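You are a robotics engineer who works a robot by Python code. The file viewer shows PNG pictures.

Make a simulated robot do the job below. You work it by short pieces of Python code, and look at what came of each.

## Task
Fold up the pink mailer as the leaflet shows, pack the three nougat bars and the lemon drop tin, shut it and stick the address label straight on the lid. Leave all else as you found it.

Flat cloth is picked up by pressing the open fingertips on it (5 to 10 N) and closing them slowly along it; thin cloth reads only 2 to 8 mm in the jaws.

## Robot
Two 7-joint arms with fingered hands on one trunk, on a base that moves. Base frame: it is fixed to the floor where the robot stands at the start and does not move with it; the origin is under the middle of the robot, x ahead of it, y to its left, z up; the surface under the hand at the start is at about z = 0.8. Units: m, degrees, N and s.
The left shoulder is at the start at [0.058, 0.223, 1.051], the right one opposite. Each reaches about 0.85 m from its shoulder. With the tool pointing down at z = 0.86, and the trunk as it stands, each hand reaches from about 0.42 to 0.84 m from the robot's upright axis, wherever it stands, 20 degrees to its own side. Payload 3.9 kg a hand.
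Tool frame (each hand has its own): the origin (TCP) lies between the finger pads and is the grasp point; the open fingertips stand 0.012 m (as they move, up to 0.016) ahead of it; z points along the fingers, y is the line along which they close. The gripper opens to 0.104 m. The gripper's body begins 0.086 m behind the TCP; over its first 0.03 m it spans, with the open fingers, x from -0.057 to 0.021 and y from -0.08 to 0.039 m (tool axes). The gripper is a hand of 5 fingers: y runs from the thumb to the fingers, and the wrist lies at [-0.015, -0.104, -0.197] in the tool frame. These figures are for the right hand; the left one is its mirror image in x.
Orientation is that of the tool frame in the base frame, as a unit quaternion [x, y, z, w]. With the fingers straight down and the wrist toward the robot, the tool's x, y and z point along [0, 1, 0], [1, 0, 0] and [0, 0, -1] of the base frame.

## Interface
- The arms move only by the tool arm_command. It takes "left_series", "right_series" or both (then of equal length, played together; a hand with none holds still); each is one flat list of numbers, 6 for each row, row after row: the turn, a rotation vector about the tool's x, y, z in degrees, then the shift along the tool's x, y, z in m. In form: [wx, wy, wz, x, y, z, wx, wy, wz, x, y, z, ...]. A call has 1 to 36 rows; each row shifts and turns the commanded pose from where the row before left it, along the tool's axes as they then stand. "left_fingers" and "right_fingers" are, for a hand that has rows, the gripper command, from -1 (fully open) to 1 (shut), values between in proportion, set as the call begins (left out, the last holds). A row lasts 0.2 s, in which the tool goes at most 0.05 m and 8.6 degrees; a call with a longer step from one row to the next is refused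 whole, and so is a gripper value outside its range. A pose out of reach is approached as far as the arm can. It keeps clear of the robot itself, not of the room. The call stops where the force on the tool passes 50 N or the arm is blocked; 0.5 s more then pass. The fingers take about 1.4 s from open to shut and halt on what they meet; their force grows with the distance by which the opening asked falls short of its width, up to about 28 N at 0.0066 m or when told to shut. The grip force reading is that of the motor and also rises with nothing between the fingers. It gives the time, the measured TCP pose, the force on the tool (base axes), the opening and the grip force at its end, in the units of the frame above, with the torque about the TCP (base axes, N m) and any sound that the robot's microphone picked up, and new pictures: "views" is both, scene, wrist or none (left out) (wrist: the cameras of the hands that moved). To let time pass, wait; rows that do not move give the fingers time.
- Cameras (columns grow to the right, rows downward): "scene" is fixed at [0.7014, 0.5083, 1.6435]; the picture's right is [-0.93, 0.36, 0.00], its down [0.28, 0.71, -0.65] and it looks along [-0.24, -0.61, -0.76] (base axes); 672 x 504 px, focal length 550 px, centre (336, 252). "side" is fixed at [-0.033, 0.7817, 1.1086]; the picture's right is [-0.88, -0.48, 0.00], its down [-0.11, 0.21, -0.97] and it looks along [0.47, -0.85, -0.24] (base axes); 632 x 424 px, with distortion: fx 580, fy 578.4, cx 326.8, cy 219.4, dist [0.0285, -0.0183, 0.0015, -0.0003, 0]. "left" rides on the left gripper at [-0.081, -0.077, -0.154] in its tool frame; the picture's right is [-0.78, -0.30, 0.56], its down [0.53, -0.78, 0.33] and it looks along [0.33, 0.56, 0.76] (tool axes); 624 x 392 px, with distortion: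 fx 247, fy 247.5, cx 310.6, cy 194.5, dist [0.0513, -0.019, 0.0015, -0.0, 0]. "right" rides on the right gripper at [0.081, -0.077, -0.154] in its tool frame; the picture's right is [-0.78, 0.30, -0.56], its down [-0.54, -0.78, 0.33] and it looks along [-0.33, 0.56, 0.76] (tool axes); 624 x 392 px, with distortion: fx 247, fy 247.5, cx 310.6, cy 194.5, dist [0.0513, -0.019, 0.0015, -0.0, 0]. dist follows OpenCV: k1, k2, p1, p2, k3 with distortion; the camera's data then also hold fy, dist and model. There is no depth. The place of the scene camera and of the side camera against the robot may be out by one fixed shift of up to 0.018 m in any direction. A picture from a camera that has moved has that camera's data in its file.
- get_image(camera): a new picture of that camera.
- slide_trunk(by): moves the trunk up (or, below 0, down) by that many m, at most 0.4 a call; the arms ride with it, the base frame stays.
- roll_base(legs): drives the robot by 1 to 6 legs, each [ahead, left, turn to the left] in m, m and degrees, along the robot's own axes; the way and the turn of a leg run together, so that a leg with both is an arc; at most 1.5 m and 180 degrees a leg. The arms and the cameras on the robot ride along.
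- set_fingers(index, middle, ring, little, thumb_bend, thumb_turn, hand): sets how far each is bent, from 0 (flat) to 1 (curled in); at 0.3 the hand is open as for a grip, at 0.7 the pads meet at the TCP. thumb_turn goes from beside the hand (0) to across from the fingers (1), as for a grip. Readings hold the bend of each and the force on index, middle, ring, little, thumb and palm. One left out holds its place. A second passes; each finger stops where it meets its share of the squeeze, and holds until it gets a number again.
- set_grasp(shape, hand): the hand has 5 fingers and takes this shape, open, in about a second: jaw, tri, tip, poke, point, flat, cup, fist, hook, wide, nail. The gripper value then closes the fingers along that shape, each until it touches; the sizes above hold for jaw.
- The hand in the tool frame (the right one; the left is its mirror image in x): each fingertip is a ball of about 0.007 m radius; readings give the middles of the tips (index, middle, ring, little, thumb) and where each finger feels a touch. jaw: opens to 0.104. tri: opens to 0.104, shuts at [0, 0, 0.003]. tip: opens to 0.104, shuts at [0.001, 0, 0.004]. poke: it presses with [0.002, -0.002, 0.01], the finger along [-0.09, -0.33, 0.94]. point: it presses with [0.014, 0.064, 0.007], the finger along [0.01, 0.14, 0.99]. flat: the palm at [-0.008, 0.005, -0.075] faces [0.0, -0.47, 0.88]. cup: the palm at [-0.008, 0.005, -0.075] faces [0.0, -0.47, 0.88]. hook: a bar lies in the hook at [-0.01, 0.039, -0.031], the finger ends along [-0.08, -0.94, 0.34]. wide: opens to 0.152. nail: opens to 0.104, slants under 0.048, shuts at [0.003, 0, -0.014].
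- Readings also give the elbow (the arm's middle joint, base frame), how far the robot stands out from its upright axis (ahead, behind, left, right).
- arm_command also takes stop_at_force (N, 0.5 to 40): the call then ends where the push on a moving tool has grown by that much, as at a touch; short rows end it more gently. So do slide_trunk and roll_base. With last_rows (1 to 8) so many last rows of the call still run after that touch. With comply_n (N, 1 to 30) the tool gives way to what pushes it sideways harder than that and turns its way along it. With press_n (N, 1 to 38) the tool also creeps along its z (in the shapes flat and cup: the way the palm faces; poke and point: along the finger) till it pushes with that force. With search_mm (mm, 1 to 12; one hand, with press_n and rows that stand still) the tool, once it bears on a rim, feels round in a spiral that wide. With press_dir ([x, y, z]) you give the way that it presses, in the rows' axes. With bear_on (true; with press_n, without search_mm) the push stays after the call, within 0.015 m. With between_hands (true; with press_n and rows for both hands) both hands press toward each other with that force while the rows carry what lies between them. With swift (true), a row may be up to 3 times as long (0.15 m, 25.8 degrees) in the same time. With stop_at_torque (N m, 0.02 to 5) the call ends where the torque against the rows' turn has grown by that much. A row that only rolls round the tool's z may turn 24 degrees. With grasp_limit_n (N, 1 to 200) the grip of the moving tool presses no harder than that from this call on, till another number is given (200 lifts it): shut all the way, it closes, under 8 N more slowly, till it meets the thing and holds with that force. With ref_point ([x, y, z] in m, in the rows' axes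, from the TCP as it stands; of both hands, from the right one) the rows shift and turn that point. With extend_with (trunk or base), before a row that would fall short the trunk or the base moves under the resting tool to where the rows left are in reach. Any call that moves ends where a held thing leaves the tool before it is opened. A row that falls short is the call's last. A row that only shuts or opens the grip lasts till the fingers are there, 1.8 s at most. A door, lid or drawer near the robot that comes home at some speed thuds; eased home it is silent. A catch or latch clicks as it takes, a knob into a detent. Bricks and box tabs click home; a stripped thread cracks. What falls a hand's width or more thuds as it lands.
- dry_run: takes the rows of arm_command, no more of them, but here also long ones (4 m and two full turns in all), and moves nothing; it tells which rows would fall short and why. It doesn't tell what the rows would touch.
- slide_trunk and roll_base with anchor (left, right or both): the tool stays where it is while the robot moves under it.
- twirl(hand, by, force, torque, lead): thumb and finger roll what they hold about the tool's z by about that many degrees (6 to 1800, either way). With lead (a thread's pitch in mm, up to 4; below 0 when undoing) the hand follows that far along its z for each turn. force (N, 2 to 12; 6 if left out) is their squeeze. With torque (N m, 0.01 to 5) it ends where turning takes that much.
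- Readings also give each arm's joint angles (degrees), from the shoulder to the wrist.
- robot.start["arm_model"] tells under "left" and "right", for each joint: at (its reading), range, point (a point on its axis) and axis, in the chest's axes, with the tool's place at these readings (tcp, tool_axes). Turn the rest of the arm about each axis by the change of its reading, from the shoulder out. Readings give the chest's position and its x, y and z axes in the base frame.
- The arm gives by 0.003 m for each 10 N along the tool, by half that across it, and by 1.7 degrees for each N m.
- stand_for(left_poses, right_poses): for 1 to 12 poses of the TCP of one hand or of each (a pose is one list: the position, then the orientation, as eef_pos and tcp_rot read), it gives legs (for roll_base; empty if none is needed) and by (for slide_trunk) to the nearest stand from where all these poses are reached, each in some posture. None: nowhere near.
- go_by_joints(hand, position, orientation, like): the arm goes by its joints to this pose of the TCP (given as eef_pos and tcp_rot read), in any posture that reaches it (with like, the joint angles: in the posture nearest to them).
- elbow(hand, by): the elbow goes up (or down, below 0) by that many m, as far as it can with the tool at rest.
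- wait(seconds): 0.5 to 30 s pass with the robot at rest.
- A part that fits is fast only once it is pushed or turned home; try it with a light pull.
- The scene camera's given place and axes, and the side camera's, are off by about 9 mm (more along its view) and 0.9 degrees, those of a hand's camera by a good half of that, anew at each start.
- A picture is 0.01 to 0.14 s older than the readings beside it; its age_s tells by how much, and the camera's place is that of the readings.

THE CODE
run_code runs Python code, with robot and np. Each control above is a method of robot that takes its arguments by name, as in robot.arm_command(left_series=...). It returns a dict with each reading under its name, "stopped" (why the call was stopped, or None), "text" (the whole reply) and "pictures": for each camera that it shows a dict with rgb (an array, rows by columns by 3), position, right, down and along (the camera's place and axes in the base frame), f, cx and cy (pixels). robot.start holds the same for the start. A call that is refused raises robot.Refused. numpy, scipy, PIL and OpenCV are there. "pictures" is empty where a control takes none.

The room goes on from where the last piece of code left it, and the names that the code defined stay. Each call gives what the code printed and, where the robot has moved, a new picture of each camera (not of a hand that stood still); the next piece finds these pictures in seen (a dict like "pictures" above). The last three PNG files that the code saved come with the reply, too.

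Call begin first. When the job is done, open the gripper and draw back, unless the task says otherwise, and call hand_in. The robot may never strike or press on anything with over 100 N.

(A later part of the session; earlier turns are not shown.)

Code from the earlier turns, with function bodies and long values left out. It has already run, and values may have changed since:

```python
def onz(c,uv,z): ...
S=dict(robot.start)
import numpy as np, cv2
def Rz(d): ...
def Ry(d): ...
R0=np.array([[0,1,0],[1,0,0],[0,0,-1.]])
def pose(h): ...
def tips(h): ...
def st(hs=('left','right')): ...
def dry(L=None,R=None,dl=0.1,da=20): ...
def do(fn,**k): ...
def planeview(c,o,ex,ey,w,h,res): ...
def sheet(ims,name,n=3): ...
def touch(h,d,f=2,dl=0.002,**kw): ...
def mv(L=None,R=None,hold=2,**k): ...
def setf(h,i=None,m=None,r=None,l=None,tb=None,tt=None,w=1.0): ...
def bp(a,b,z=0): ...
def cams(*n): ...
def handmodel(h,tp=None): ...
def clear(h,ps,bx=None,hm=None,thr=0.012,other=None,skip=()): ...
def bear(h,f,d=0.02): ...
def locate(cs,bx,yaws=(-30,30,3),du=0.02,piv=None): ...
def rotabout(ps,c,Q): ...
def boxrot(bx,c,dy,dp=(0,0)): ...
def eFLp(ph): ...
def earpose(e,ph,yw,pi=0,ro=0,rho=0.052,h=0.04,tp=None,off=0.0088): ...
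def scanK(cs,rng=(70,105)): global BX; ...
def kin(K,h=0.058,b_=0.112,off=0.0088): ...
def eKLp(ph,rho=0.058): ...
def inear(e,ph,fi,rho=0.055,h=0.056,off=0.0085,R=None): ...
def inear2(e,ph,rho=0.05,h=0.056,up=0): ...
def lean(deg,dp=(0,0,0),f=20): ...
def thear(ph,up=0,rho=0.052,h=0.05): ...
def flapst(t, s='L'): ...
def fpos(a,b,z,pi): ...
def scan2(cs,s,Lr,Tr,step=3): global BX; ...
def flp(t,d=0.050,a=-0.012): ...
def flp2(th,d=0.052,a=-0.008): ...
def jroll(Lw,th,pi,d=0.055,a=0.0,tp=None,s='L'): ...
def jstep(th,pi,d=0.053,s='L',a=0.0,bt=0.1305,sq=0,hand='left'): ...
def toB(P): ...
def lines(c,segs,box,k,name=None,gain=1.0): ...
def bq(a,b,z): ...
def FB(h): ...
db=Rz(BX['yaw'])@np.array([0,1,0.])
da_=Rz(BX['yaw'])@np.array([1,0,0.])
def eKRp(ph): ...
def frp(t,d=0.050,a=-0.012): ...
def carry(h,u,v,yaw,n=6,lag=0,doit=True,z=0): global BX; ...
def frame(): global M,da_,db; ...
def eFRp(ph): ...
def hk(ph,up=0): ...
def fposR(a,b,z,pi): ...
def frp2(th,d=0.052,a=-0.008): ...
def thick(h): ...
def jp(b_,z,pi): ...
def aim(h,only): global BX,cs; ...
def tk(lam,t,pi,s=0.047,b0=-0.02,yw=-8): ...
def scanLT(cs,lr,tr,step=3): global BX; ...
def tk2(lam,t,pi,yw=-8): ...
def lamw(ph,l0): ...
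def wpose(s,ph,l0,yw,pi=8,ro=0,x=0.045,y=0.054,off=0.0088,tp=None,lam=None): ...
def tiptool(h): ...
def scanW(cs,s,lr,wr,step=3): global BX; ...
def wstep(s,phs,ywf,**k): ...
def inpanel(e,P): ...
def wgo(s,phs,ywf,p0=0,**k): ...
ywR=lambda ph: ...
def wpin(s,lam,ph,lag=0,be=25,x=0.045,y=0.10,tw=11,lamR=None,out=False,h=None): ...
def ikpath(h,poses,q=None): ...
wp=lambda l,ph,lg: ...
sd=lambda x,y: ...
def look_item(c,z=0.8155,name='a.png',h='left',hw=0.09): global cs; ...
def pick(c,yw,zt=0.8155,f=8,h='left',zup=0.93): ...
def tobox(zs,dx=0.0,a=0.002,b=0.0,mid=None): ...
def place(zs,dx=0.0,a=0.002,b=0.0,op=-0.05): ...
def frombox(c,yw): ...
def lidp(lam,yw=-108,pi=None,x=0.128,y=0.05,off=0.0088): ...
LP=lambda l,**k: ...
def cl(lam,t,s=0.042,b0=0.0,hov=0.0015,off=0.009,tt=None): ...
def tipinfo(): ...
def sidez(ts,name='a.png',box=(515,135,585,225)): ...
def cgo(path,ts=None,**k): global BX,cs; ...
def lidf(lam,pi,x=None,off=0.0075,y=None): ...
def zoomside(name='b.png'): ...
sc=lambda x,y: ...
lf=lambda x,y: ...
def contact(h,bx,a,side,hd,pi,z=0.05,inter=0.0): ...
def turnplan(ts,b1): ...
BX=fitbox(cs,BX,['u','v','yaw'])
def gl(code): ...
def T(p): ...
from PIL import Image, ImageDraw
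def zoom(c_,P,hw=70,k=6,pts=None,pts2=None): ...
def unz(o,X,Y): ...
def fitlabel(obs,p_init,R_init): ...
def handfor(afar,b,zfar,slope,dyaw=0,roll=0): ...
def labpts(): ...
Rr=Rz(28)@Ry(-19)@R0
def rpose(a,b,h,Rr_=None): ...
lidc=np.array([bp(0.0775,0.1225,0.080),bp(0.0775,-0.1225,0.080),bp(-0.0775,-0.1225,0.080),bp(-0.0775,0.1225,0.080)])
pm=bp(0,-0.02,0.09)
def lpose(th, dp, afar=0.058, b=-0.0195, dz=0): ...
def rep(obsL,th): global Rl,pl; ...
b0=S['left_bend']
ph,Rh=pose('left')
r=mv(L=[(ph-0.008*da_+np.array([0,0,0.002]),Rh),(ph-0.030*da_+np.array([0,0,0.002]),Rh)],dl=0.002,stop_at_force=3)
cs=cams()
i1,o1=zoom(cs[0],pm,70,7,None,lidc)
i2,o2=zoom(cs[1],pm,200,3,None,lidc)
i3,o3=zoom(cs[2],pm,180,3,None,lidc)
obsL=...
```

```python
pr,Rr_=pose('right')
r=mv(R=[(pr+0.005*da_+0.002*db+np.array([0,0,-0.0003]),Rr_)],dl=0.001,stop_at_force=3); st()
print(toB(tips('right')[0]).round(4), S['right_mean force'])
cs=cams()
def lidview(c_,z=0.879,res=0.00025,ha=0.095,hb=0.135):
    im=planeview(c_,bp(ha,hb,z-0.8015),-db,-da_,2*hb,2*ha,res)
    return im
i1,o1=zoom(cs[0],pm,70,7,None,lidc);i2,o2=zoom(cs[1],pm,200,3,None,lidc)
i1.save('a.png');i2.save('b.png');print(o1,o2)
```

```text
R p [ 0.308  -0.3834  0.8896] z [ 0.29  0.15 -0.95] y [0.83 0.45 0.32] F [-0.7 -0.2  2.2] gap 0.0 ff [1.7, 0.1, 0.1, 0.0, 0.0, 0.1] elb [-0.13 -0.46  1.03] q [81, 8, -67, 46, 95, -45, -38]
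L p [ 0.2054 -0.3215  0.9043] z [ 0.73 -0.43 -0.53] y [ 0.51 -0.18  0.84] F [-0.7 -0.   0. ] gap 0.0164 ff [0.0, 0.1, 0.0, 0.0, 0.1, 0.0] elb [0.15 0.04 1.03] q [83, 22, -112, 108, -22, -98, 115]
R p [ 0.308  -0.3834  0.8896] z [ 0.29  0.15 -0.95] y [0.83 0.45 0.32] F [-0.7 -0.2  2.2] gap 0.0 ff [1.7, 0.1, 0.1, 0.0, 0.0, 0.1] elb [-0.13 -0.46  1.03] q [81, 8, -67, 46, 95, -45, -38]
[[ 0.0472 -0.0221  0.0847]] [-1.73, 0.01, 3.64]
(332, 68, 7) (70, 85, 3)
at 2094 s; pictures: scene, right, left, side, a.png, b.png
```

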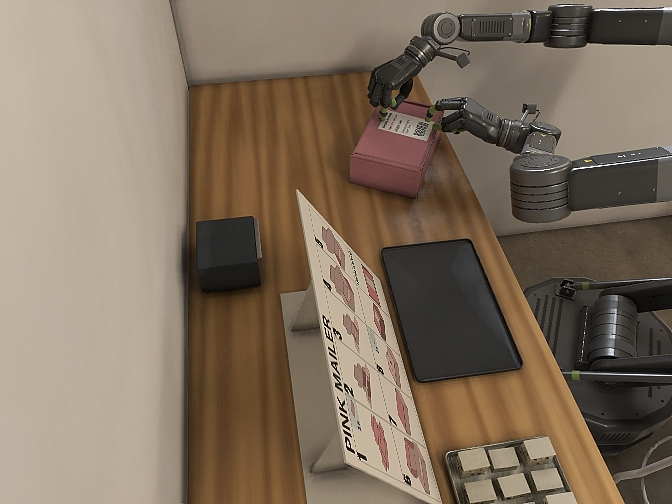

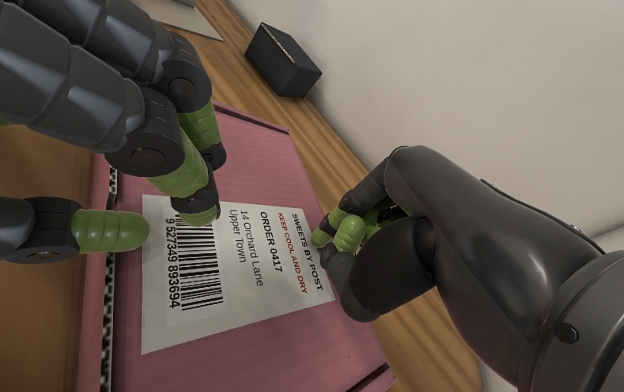

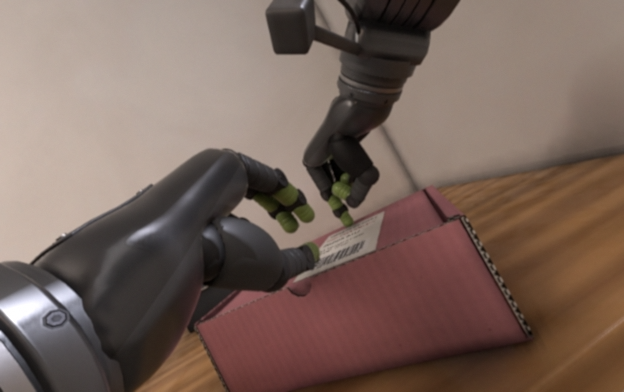

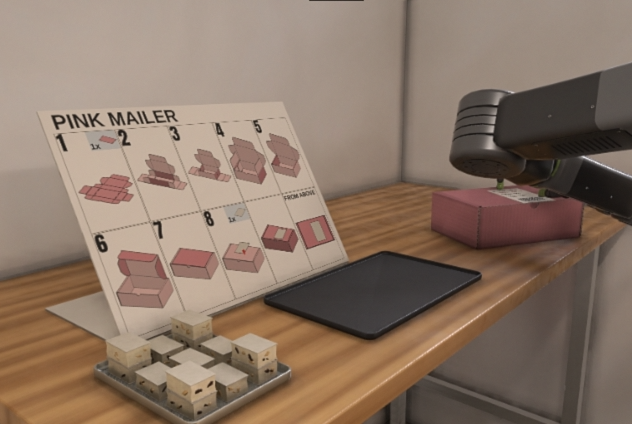

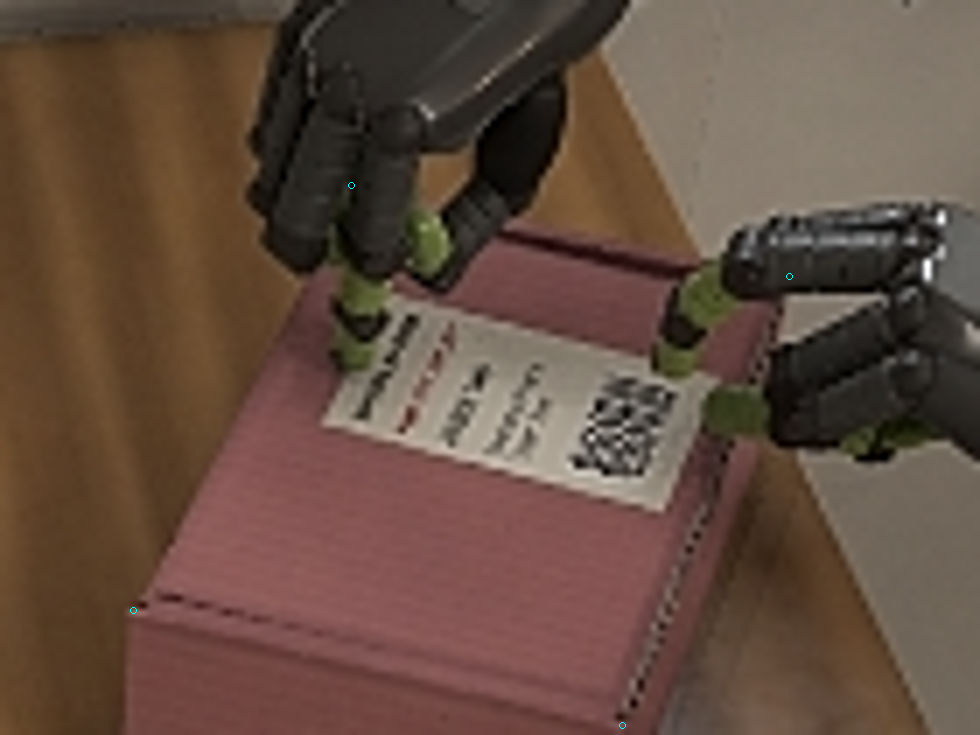

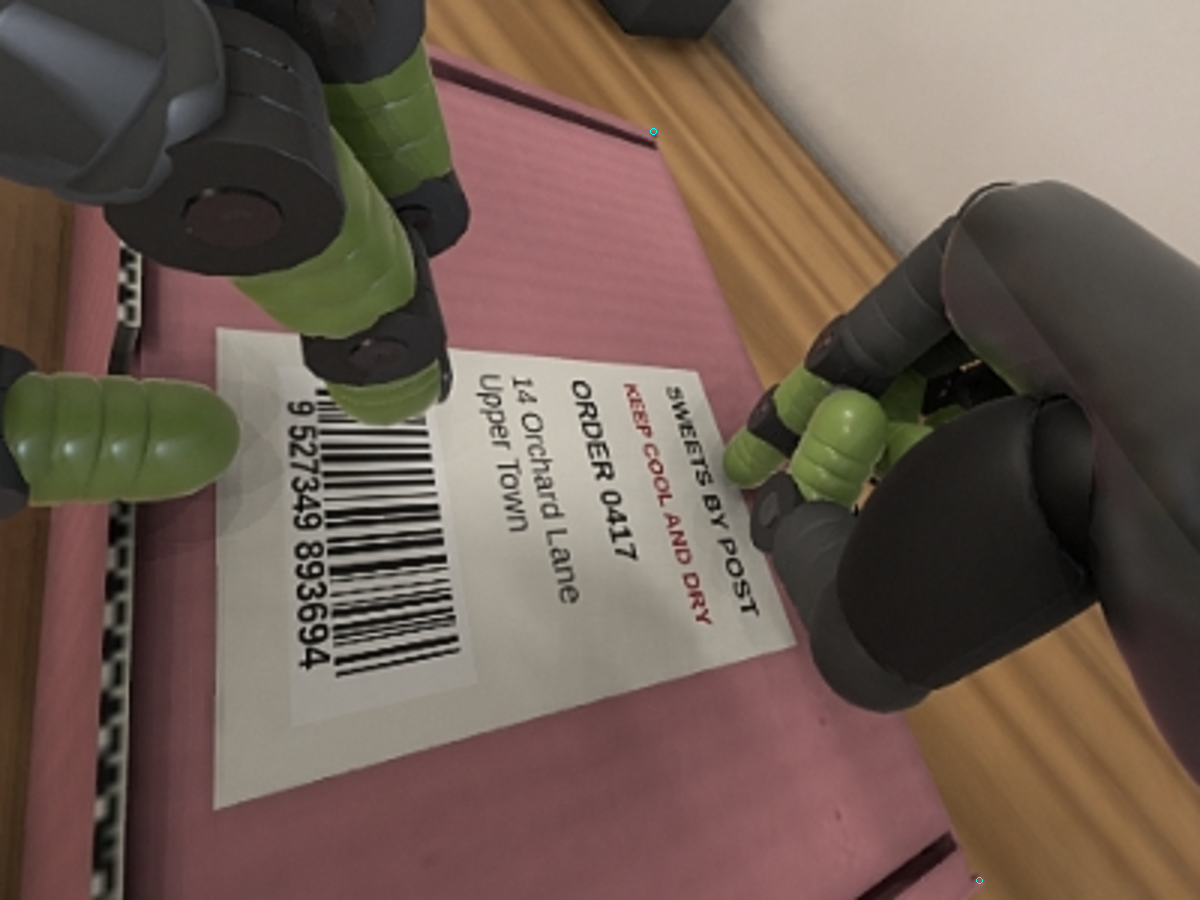

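```python
pr,Rr_=pose('right'); ph,Rh=pose('left')
r=mv(R=[(pr+np.array([0,0,0.03]),Rr_)],dl=0.006)
wl=[(ph-0.03*da_+np.array([0,0,0.006]),Rh),(ph-0.03*da_+0.05*db+np.array([0,0,0.04]),Rh),(np.array([0.24,-0.10,0.97]),Rz(-15)@Ry(-45)@R0),(np.array([0.27,0.03,0.97]),Rz(-5)@Ry(-30)@R0)]
r=dry(L=wl); ok='fall short' not in r['text']; print(ok)
if ok: r=mv(L=wl,dl=0.012,da=3)
hmK=handmodel('right'); TPK=tiptool('right'); print(TPK)
for pt_ in (-19,-30,-38,-45):
    Rp=Rz(20)@Ry(pt_)@R0
    print(pt_,clear('right',rpose(-0.009,-0.0266,-0.001,Rp),BX,hm=hmK,thr=0.025)[:6])
```

```text
R p [ 0.3093 -0.3841  0.9194] z [ 0.29  0.15 -0.95] y [0.83 0.45 0.32] F [-0.2  0.4  0.5] gap 0.0 ff [0.0, 0.1, 0.0, 0.0, 0.0, 0.0] elb [-0.13 -0.47  1.04] q [83, 9, -66, 47, 94, -47, -35]
every row is in reach
left fingertips at the last pose, as now bent (base frame): [[0.29, -0.03, 0.978], [0.293, -0.014, 0.978], [0.241, 0.015, 1.024], [0.24, 0.027, 1.028], [0.265, -0.016, 0.963]]
True
L p [0.2683 0.0316 0.9699] z [ 0.5  -0.05 -0.86] y [ 0.86 -0.08  0.5 ] F [-0.2  0.4 -0.6] gap 0.0164 ff [0.0, 0.0, 0.0, 0.1, 0.0, 0.0] elb [0.04 0.36 1.11] q [103, 86, -104, 142, 18, -80, 91]
  err left [-0.0017  0.0016 -0.0001] 0.5
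[[ 0.0019 -0.0005  0.0032]
 [-0.0091 -0.0043 -0.0469]
 [-0.025  -0.0071 -0.055 ]
 [-0.0369 -0.009  -0.0615]
 [ 0.0057 -0.0027 -0.0415]]
-19 [(1, 'indexD', 'lid'), (15, 'indexM', 'lid'), (22, 'thumbP', 'lid'), (24, 'thumbD', 'lid')]
-30 [(1, 'indexD', 'lid'), (17, 'indexM', 'lid'), (17, 'thumbP', 'lid'), (18, 'thumbD', 'lid'), (19, 'thumbB', 'lid'), (22, 'thumbB', 'F')]
-38 [(1, 'indexD', 'lid'), (10, 'thumbB', 'lid'), (12, 'thumbP', 'lid'), (13, 'thumbB', 'F'), (13, 'thumbD', 'lid'), (14, 'thumbB', 'tuck')]
-45 [(1, 'indexD', 'lid'), (1, 'thumbB', 'lid'), (4, 'thumbP', 'lid'), (7, 'thumbB', 'tuck'), (8, 'thumbB', 'F'), (9, 'thumbD', 'lid')]
at 2104 s; pictures: scene, right, left, side
```

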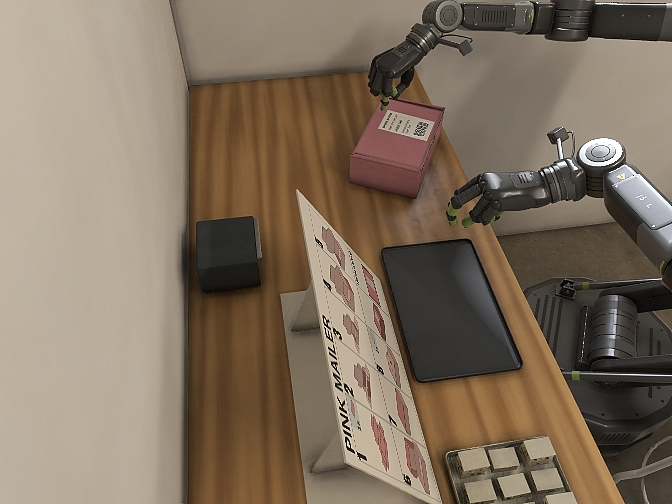

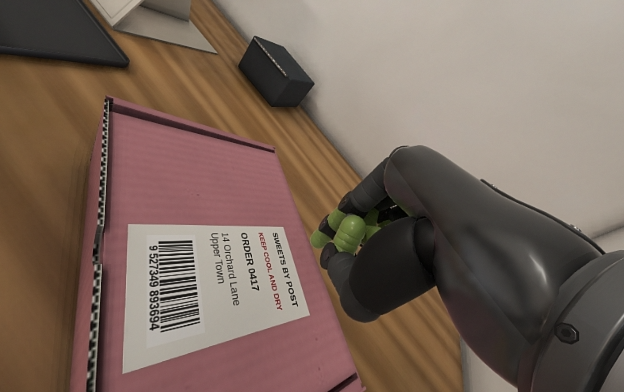

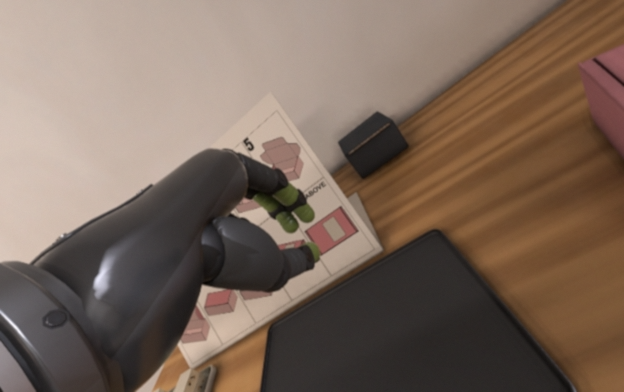

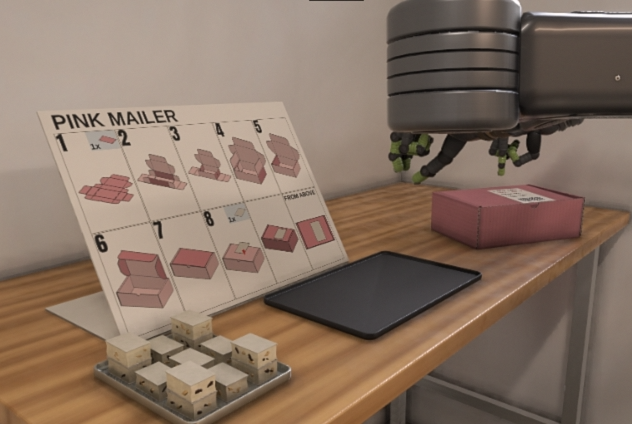

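```python
Rf=Rz(0)@Ry(5)@R0
r=mv(R=[(np.array([0.26,-0.385,0.96]),Rz(15)@Ry(-8)@R0),(np.array([0.15,-0.36,0.95]),Rf)],dl=0.015,da=3)
do('set_grasp',shape='flat',hand='right'); st()
TPF=tiptool('right'); print(TPF); hmF=handmodel('right')
print(toB(tips('right')).round(4))
def fpose(a,b,h,R_=None):
    R_=Rf if R_ is None else R_
    tg=bp(a,b,0); tg[2]=0.8792+0.028*a+h+0.007
    return tg-R_@TPF[1],R_
print(clear('right',fpose(-0.009,-0.0266,-0.005),BX,hm=hmF,thr=0.02)[:10])
```

```text
R p [ 0.1516 -0.3603  0.9472] z [-0.09  0.   -1.  ] y [ 1.   -0.   -0.09] F [ 0.4  0.6 -0.5] gap 0.0 ff [0.1, 0.0, 0.1, 0.0, 0.0, 0.1] elb [-0.19 -0.54  1.12] q [97, 25, -84, 92, 72, -71, 38]
  err right [ 0.0016 -0.0003 -0.0028] 0.2
L p [0.2684 0.0316 0.97  ] z [ 0.5  -0.05 -0.86] y [ 0.86 -0.08  0.5 ] F [-0.1  0.6 -0.4] gap 0.0164 ff [0.1, 0.1, 0.0, 0.1, 0.1, 0.0] elb [0.04 0.37 1.11] q [104, 86, -103, 142, 19, -81, 90]
R p [ 0.1517 -0.3601  0.9473] z [-0.09  0.   -1.  ] y [ 1.    0.   -0.09] F [ 0.5  0.4 -0.5] gap 0.0 ff [0.0, 0.0, 0.0, 0.0, 0.0, 0.0] elb [-0.19 -0.54  1.12] q [97, 25, -84, 92, 72, -71, 38]
[[ 0.0095  0.0936 -0.0211]
 [-0.011   0.1027 -0.0159]
 [-0.0325  0.0917 -0.0185]
 [-0.0562  0.0658 -0.0277]
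 [ 0.0437  0.0542 -0.0477]]
[[-0.0227 -0.0268  0.1585]
 [-0.0053 -0.0405  0.1524]
 [-0.0043 -0.0646  0.156 ]
 [-0.0147 -0.0974  0.1674]
 [-0.0715 -0.0147  0.1885]]
[(-4, 'middleD', 'lid'), (-1, 'ringD', 'lid'), (2, 'indexD', 'lid'), (9, 'middleM', 'lid'), (11, 'littleD', 'lid'), (14, 'ringM', 'lid'), (17, 'indexM', 'lid')]
at 2109 s; pictures: scene, right, side
```

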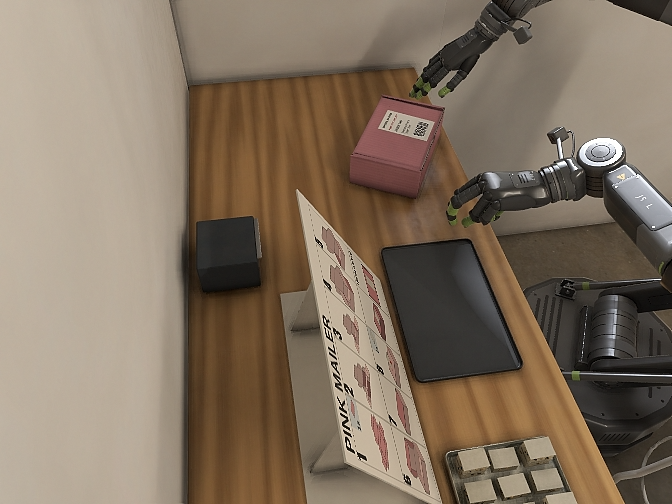

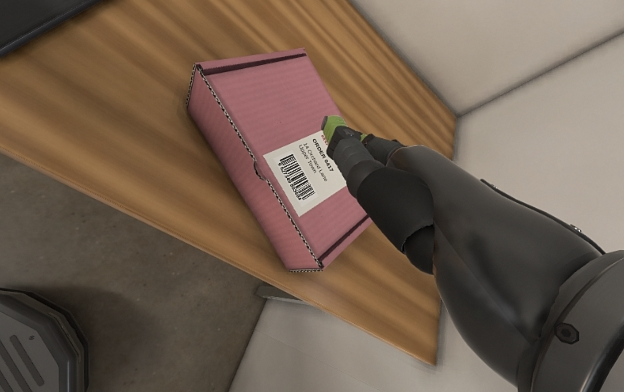

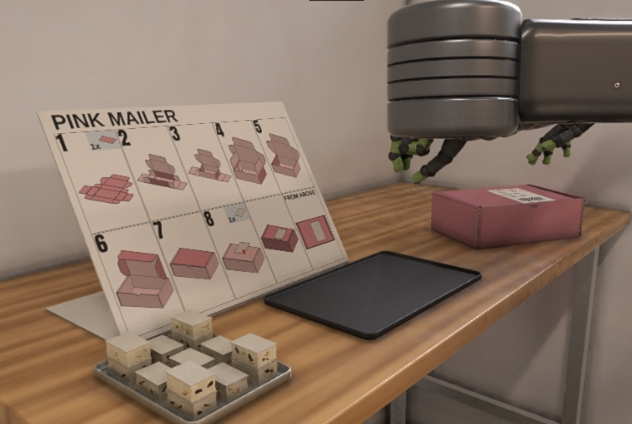

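```python
r=mv(R=[fpose(-0.012,-0.026,0.02)],dl=0.01)
r=mv(R=[fpose(-0.012,-0.026,-0.005)],dl=0.002,stop_at_force=3,hold=4); print(S['right_finger forces'],S['right_mean force'],S.get('right_touch'))
print(toB(tips('right')).round(4)[:3])
c0=cams()[0]; i0,o1=zoom(c0,pm,70,5)
pr,Rr_=pose('right')
r=mv(R=[(pr+0.009*da_+0.007*db,Rf)],dl=0.001,stop_at_force=4,hold=4); print(S['right_finger forces'],S['right_mean force'],S.get('right_touch'))
print(toB(tips('right')).round(4)[:3])
cs=cams(); i1,o1=zoom(cs[0],pm,70,5)
sheet([i0,i1],'a.png',2)
```

```text
R p [ 0.153  -0.3452  0.8996] z [-0.08  0.   -1.  ] y [ 1.    0.   -0.08] F [-0.6 -0.   0.3] gap 0.0 ff [0.1, 0.1, 0.0, 0.0, 0.0, 0.0] elb [-0.19 -0.53  1.09] q [92, 24, -86, 94, 66, -68, 42]
R p [ 0.1516 -0.3445  0.8729] z [-0.08  0.   -1.  ] y [ 1.    0.   -0.08] F [ 0.5 -0.7  1.6] gap 0.0 ff [0.0, 1.0, 0.1, 0.0, 0.0, 0.1] elb [-0.19 -0.53  1.08] q [90, 24, -88, 93, 64, -65, 43]
[0.0, 1.0, 0.1, 0.0, 0.0, 0.1] [0.18, -0.22, 0.53] [None, [-0.0107, 0.1072, -0.0134], None, None, None]
[[-0.0291 -0.0107  0.0867]
 [-0.0101 -0.0253  0.0821]
 [-0.0064 -0.0472  0.0868]]
R p [ 0.1634 -0.3424  0.8746] z [-0.09  0.   -1.  ] y [ 1.   -0.01 -0.09] F [-0.5  0.5  0.4] gap 0.0 ff [0.0, 1.9, 0.0, 0.0, 0.1, 0.0] elb [-0.18 -0.52  1.08] q [90, 22, -88, 90, 64, -65, 42]
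[0.0, 1.9, 0.0, 0.0, 0.1, 0.0] [-0.86, 0.16, 1.96] [None, [-0.0098, 0.1066, -0.0137], None, None, None]
[[-0.0192 -0.0038  0.0878]
 [-0.0009 -0.0171  0.0825]
 [ 0.0032 -0.0404  0.0878]]
at 2118 s; pictures: scene, right, side, a.png
```

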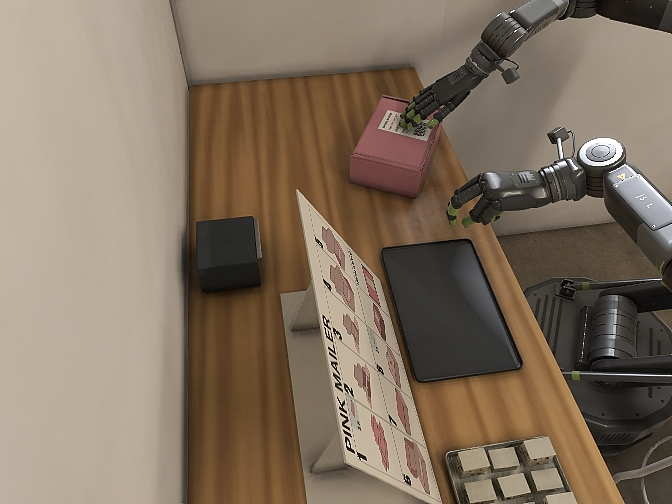

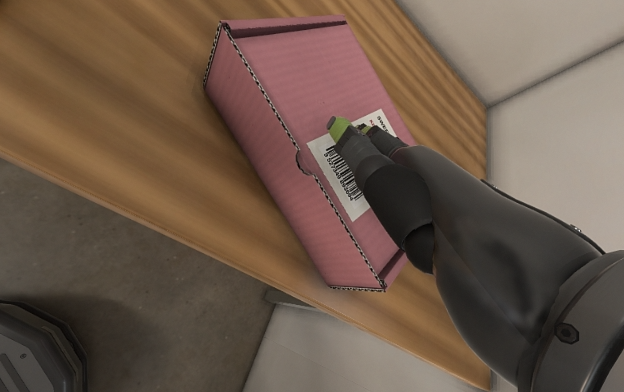

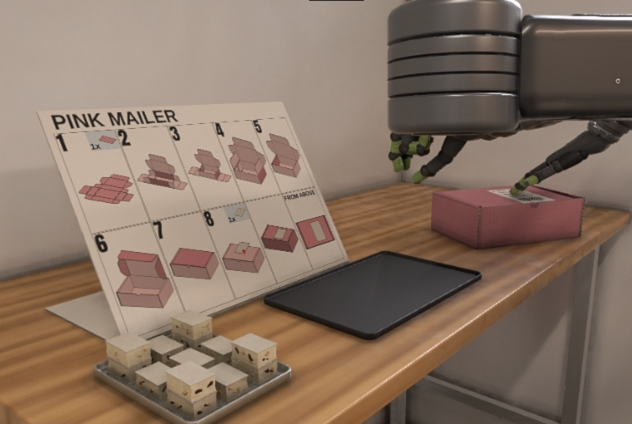

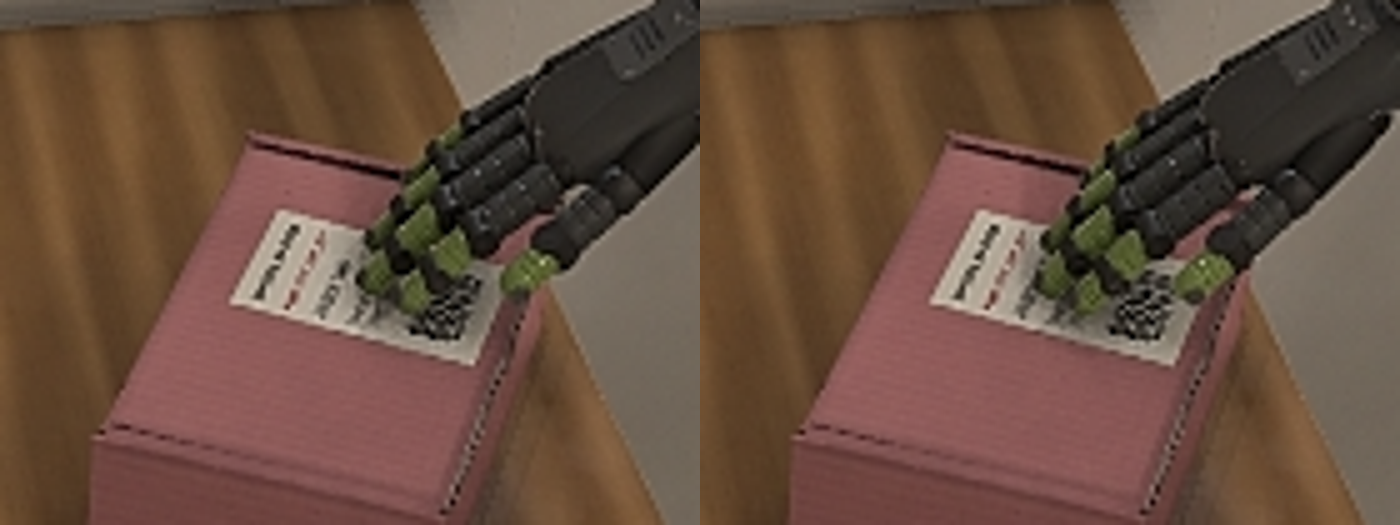

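```python
pr,Rr_=pose('right')
r=mv(R=[(pr+np.array([0,0,0.015]),Rf)],dl=0.005,quiet=True)
Rf2=Rz(0)@Ry(-10)@R0
print(clear('right',fpose(-0.012,-0.02,-0.006,Rf2),BX,hm=hmF,thr=0.012)[:12])
r=mv(R=[fpose(-0.015,-0.022,0.012,Rf2)],dl=0.006,da=2,stop_at_force=3)
r=mv(R=[fpose(-0.015,-0.022,-0.005,Rf2)],dl=0.002,stop_at_force=3,hold=4,quiet=True)
print(S['right_finger forces'],S['right_mean force'],S.get('right_touch'),S['right_fingertips'][:3])
c0=cams()[0]; i0,o1=zoom(c0,pm,70,5)
pr,Rr_=pose('right')
for k_ in range(1,6):
    r=mv(R=[(pr+k_*(0.0018*da_+0.0014*db),Rf2)],dl=0.001,hold=3,quiet=True,stop_at_force=5)
    print(k_,S['right_finger forces'],S['right_mean force'],toB(tips('right')[1]).round(4))
cs=cams(); i1,o1=zoom(cs[0],pm,70,5)
sheet([i0,i1],'a.png',2)
```

```text
[(-5, 'middleD', 'lid'), (-5, 'ringD', 'lid'), (-1, 'indexD', 'lid'), (0, 'littleD', 'lid'), (4, 'middleM', 'lid'), (7, 'ringM', 'lid'), (10, 'indexM', 'lid')]
R p [ 0.1567 -0.3376  0.8634] z [ 0.17 -0.   -0.98] y [ 0.98 -0.    0.17] F [-0.1  0.1 -0.1] gap 0.0 ff [0.0, 0.0, 0.1, 0.1, 0.0, 0.0] elb [-0.21 -0.55  1.05] q [85, 29, -89, 104, 43, -57, 56]
[0.1, 0.6, 0.1, 0.0, 0.1, 0.1] [0.21, 0.26, 0.69] [None, [-0.0107, 0.1046, -0.0137], None, None, None] [[0.0108, 0.0957, -0.0233], [-0.0101, 0.1067, -0.0193], [-0.0321, 0.0979, -0.0236]]
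1 [0.0, 2.0, 0.0, 0.0, 0.1, 0.1] [-0.04, -0.18, 1.92] [[-0.0096 -0.0199  0.0827]]
2 [0.0, 0.6, 0.0, 0.0, 0.1, 0.0] [-0.04, -0.1, 0.6] [[-0.0049 -0.0186  0.0829]]
3 [0.0, 1.7, 0.0, 0.1, 0.0, 0.0] [-0.11, -0.29, 1.13] [[-0.0044 -0.0186  0.0832]]
4 [0.0, 1.4, 0.0, 0.0, 0.0, 0.0] [-0.34, 0.18, 1.93] [[-0.0033 -0.0179  0.0833]]
5 [0.0, 1.4, 0.0, 0.0, 0.1, 0.1] [-1.06, 0.09, 1.77] [[-0.0009 -0.0155  0.0831]]
at 2133 s; pictures: scene, right, side, a.png
```

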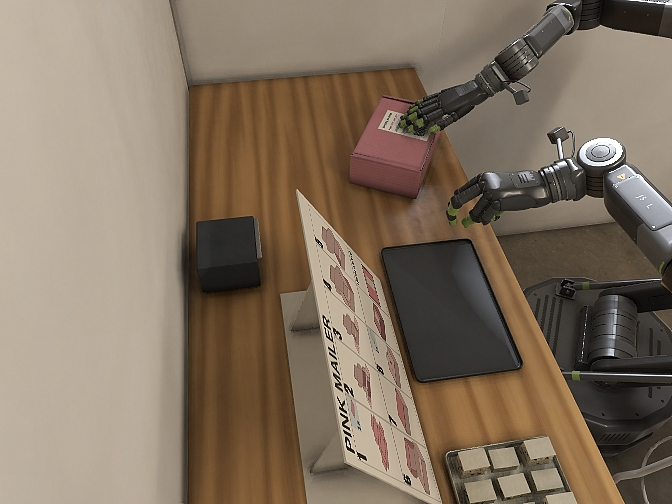

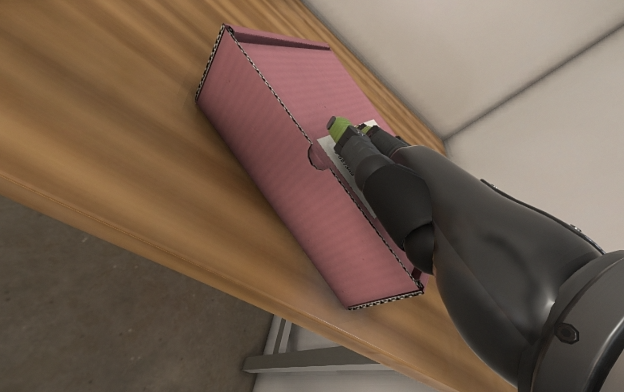

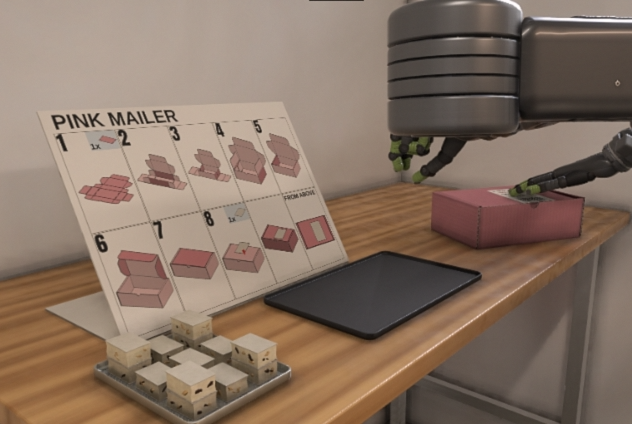

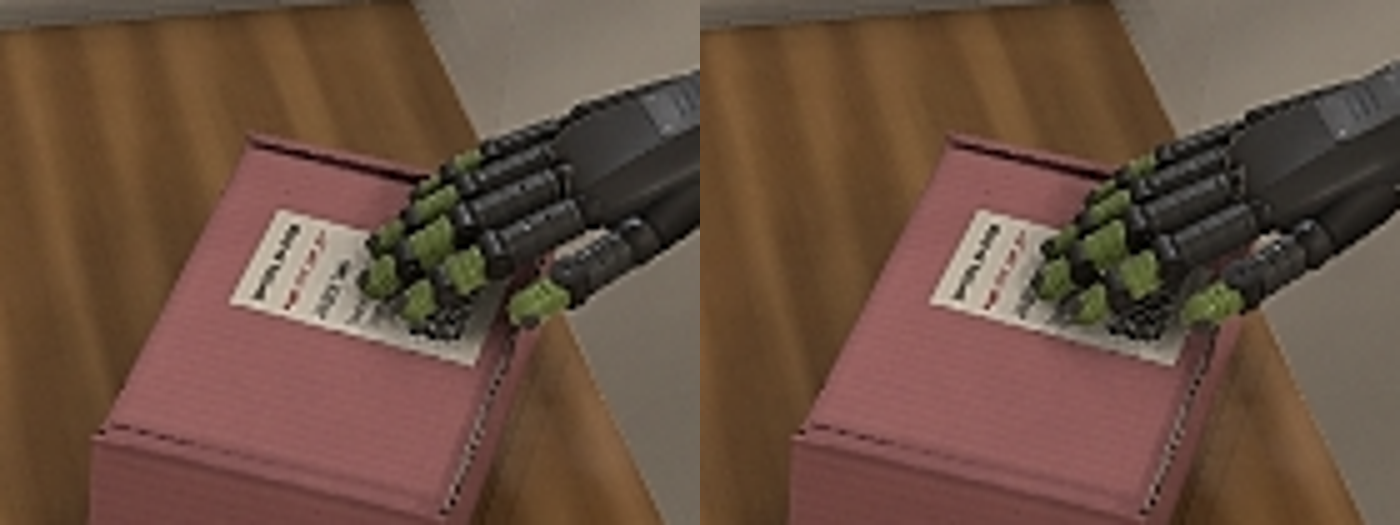

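```python
pr,Rr_=pose('right')
r=mv(R=[(pr+np.array([0,0,0.03]),Rf2),(np.array([0.20,-0.38,0.95]),Rz(15)@Ry(-15)@R0)],dl=0.01,da=3,quiet=True)
do('set_grasp',shape='poke',hand='right'); TPK=tiptool('right'); print(TPK[0])
def kpose(a,b,h,R_=None):
    R_=Rr if R_ is None else R_
    tg=bp(a,b,0); tg[2]=0.8792+0.028*a+h+0.007
    return tg-R_@TPK[0],R_
r=mv(R=[kpose(-0.009,-0.080,0.04),kpose(-0.009,-0.080,0.010)],dl=0.008,da=3,quiet=True)
r=touch('right',np.array([0,0,-0.02]),f=2,dl=0.001)
print(S['right_finger forces'],S['right_mean force'],S.get('right_touch'),toB(tips('right')[0]).round(4))
cs=cams(); i0,o1=zoom(cs[0],pm,70,5); j0=Image.fromarray(cs[1]['rgb'])
pr,Rr_=pose('right')
for k_ in range(1,8):
    r=mv(R=[(pr+k_*0.003*db+np.array([0,0,-0.0005]),Rr)],dl=0.001,hold=3,quiet=True,stop_at_force=5)
    print(k_,S['right_finger forces'][0],S['right_mean force'],toB(tips('right')[0]).round(4))
cs=cams(); i1,o1=zoom(cs[0],pm,70,5)
sheet([i0,i1],'a.png',2); j0.save('b.png')
```

```text
[0.002  0.0024 0.004 ]
STOPPED stopped in row 17 (right hand): the force on the tool changed by as much as was asked; the commanded pose now lies on the row's line, as far along as the tool got
[1.3, 0.1, 0.1, 0.0, 0.0, 0.0] [0.09, -0.07, -0.52] [[0.0038, 0.0038, 0.0111], None, None, None, None] [[-0.0094 -0.0825  0.0839]]
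1 0.2 [-0.04, -0.05, 0.14] [[-0.0107 -0.0787  0.0836]]
2 0.3 [-0.19, -0.25, 0.45] [[-0.009  -0.077   0.0849]]
3 3.0 [-0.78, -1.06, 2.79] [[-0.0105 -0.0738  0.0854]]
4 7.1 [-1.14, -1.56, 6.21] [[-0.0077 -0.0708  0.0847]]
STOPPED stopped in row 6 (right hand): the force on the tool changed by as much as was asked; the commanded pose now lies on the row's line, as far along as the tool got
5 3.2 [-1.14, -1.56, 6.21] [[-0.0115 -0.0722  0.0821]]
6 0.4 [0.42, -0.33, 1.07] [[-0.0098 -0.0684  0.0837]]
7 1.5 [-1.45, -1.07, 0.79] [[-0.01   -0.0586  0.0829]]
at 2156 s; pictures: scene, right, side, a.png, b.png
```

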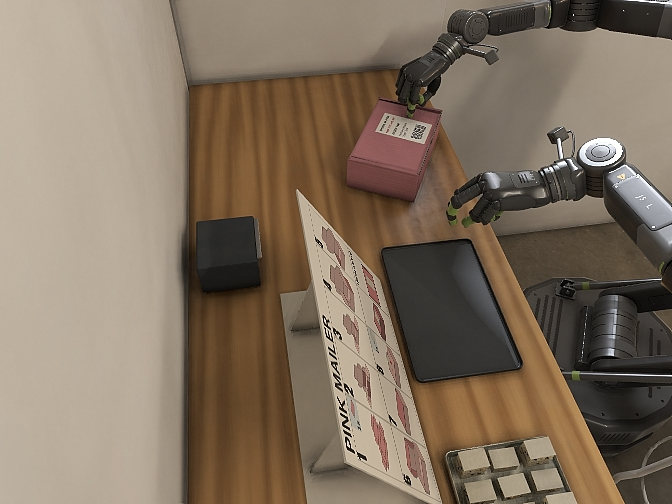

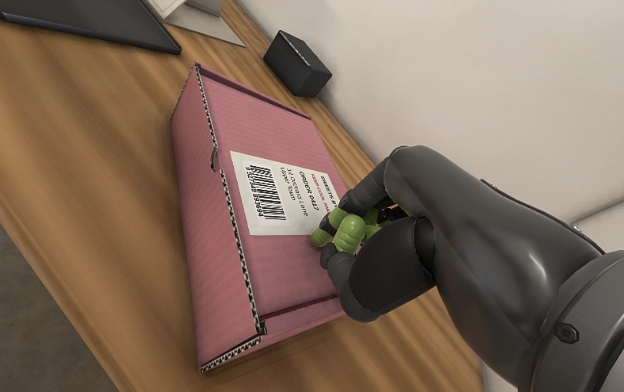

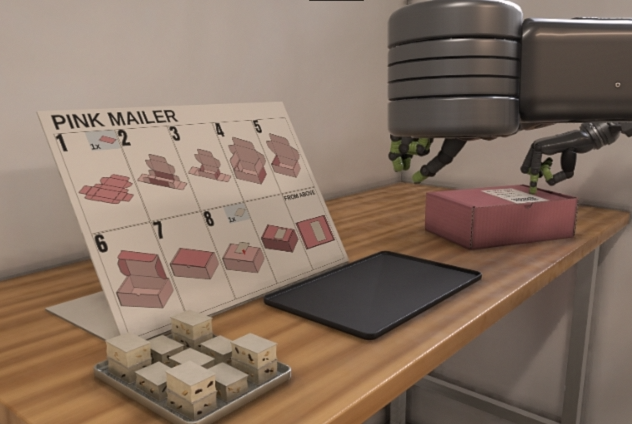

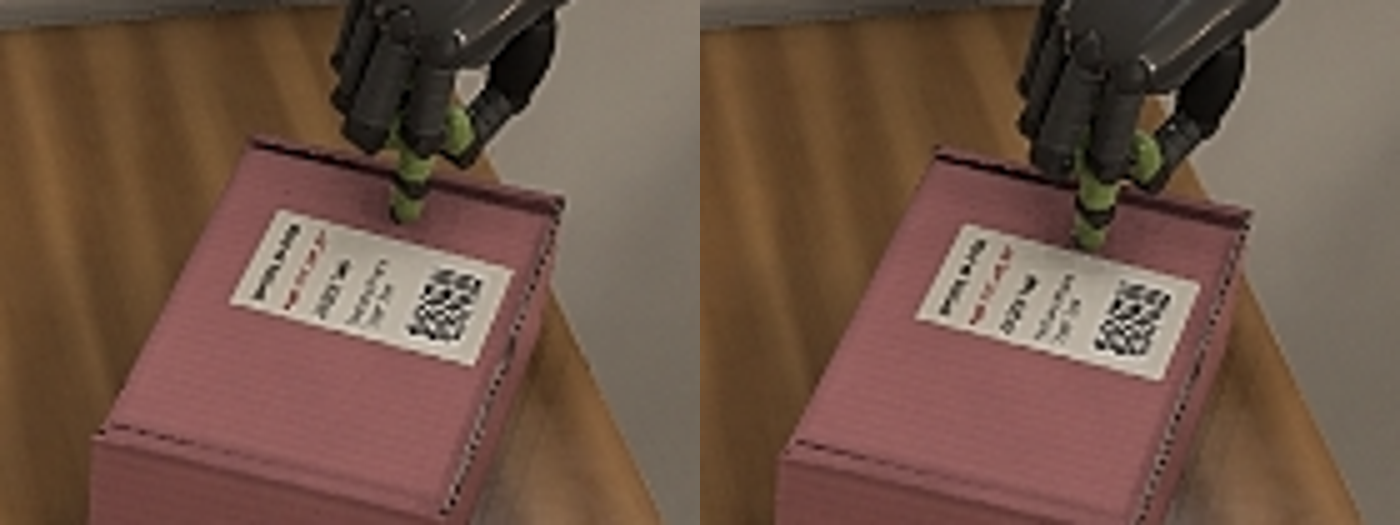

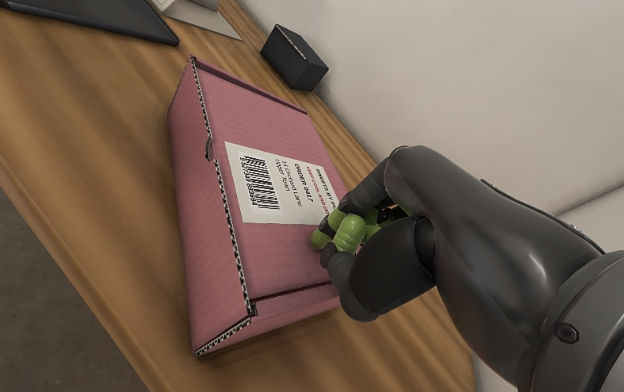

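```python
pr,Rr_=pose('right')
r=mv(R=[(pr+np.array([0,0,0.01])-0.003*db,Rr),(pr+np.array([0,0,0.08])-0.03*db,Rr)],dl=0.008,quiet=True)
cs=cams()
i1,o1=zoom(cs[0],pm,70,7,None,lidc);i2,o2=zoom(cs[1],pm,200,3,None,lidc)
i1.save('a.png');i2.save('b.png');print(o1,o2)
```

```text
(332, 68, 7) (58, 63, 3)
at 2159 s; pictures: scene, right, side, a.png, b.png
```

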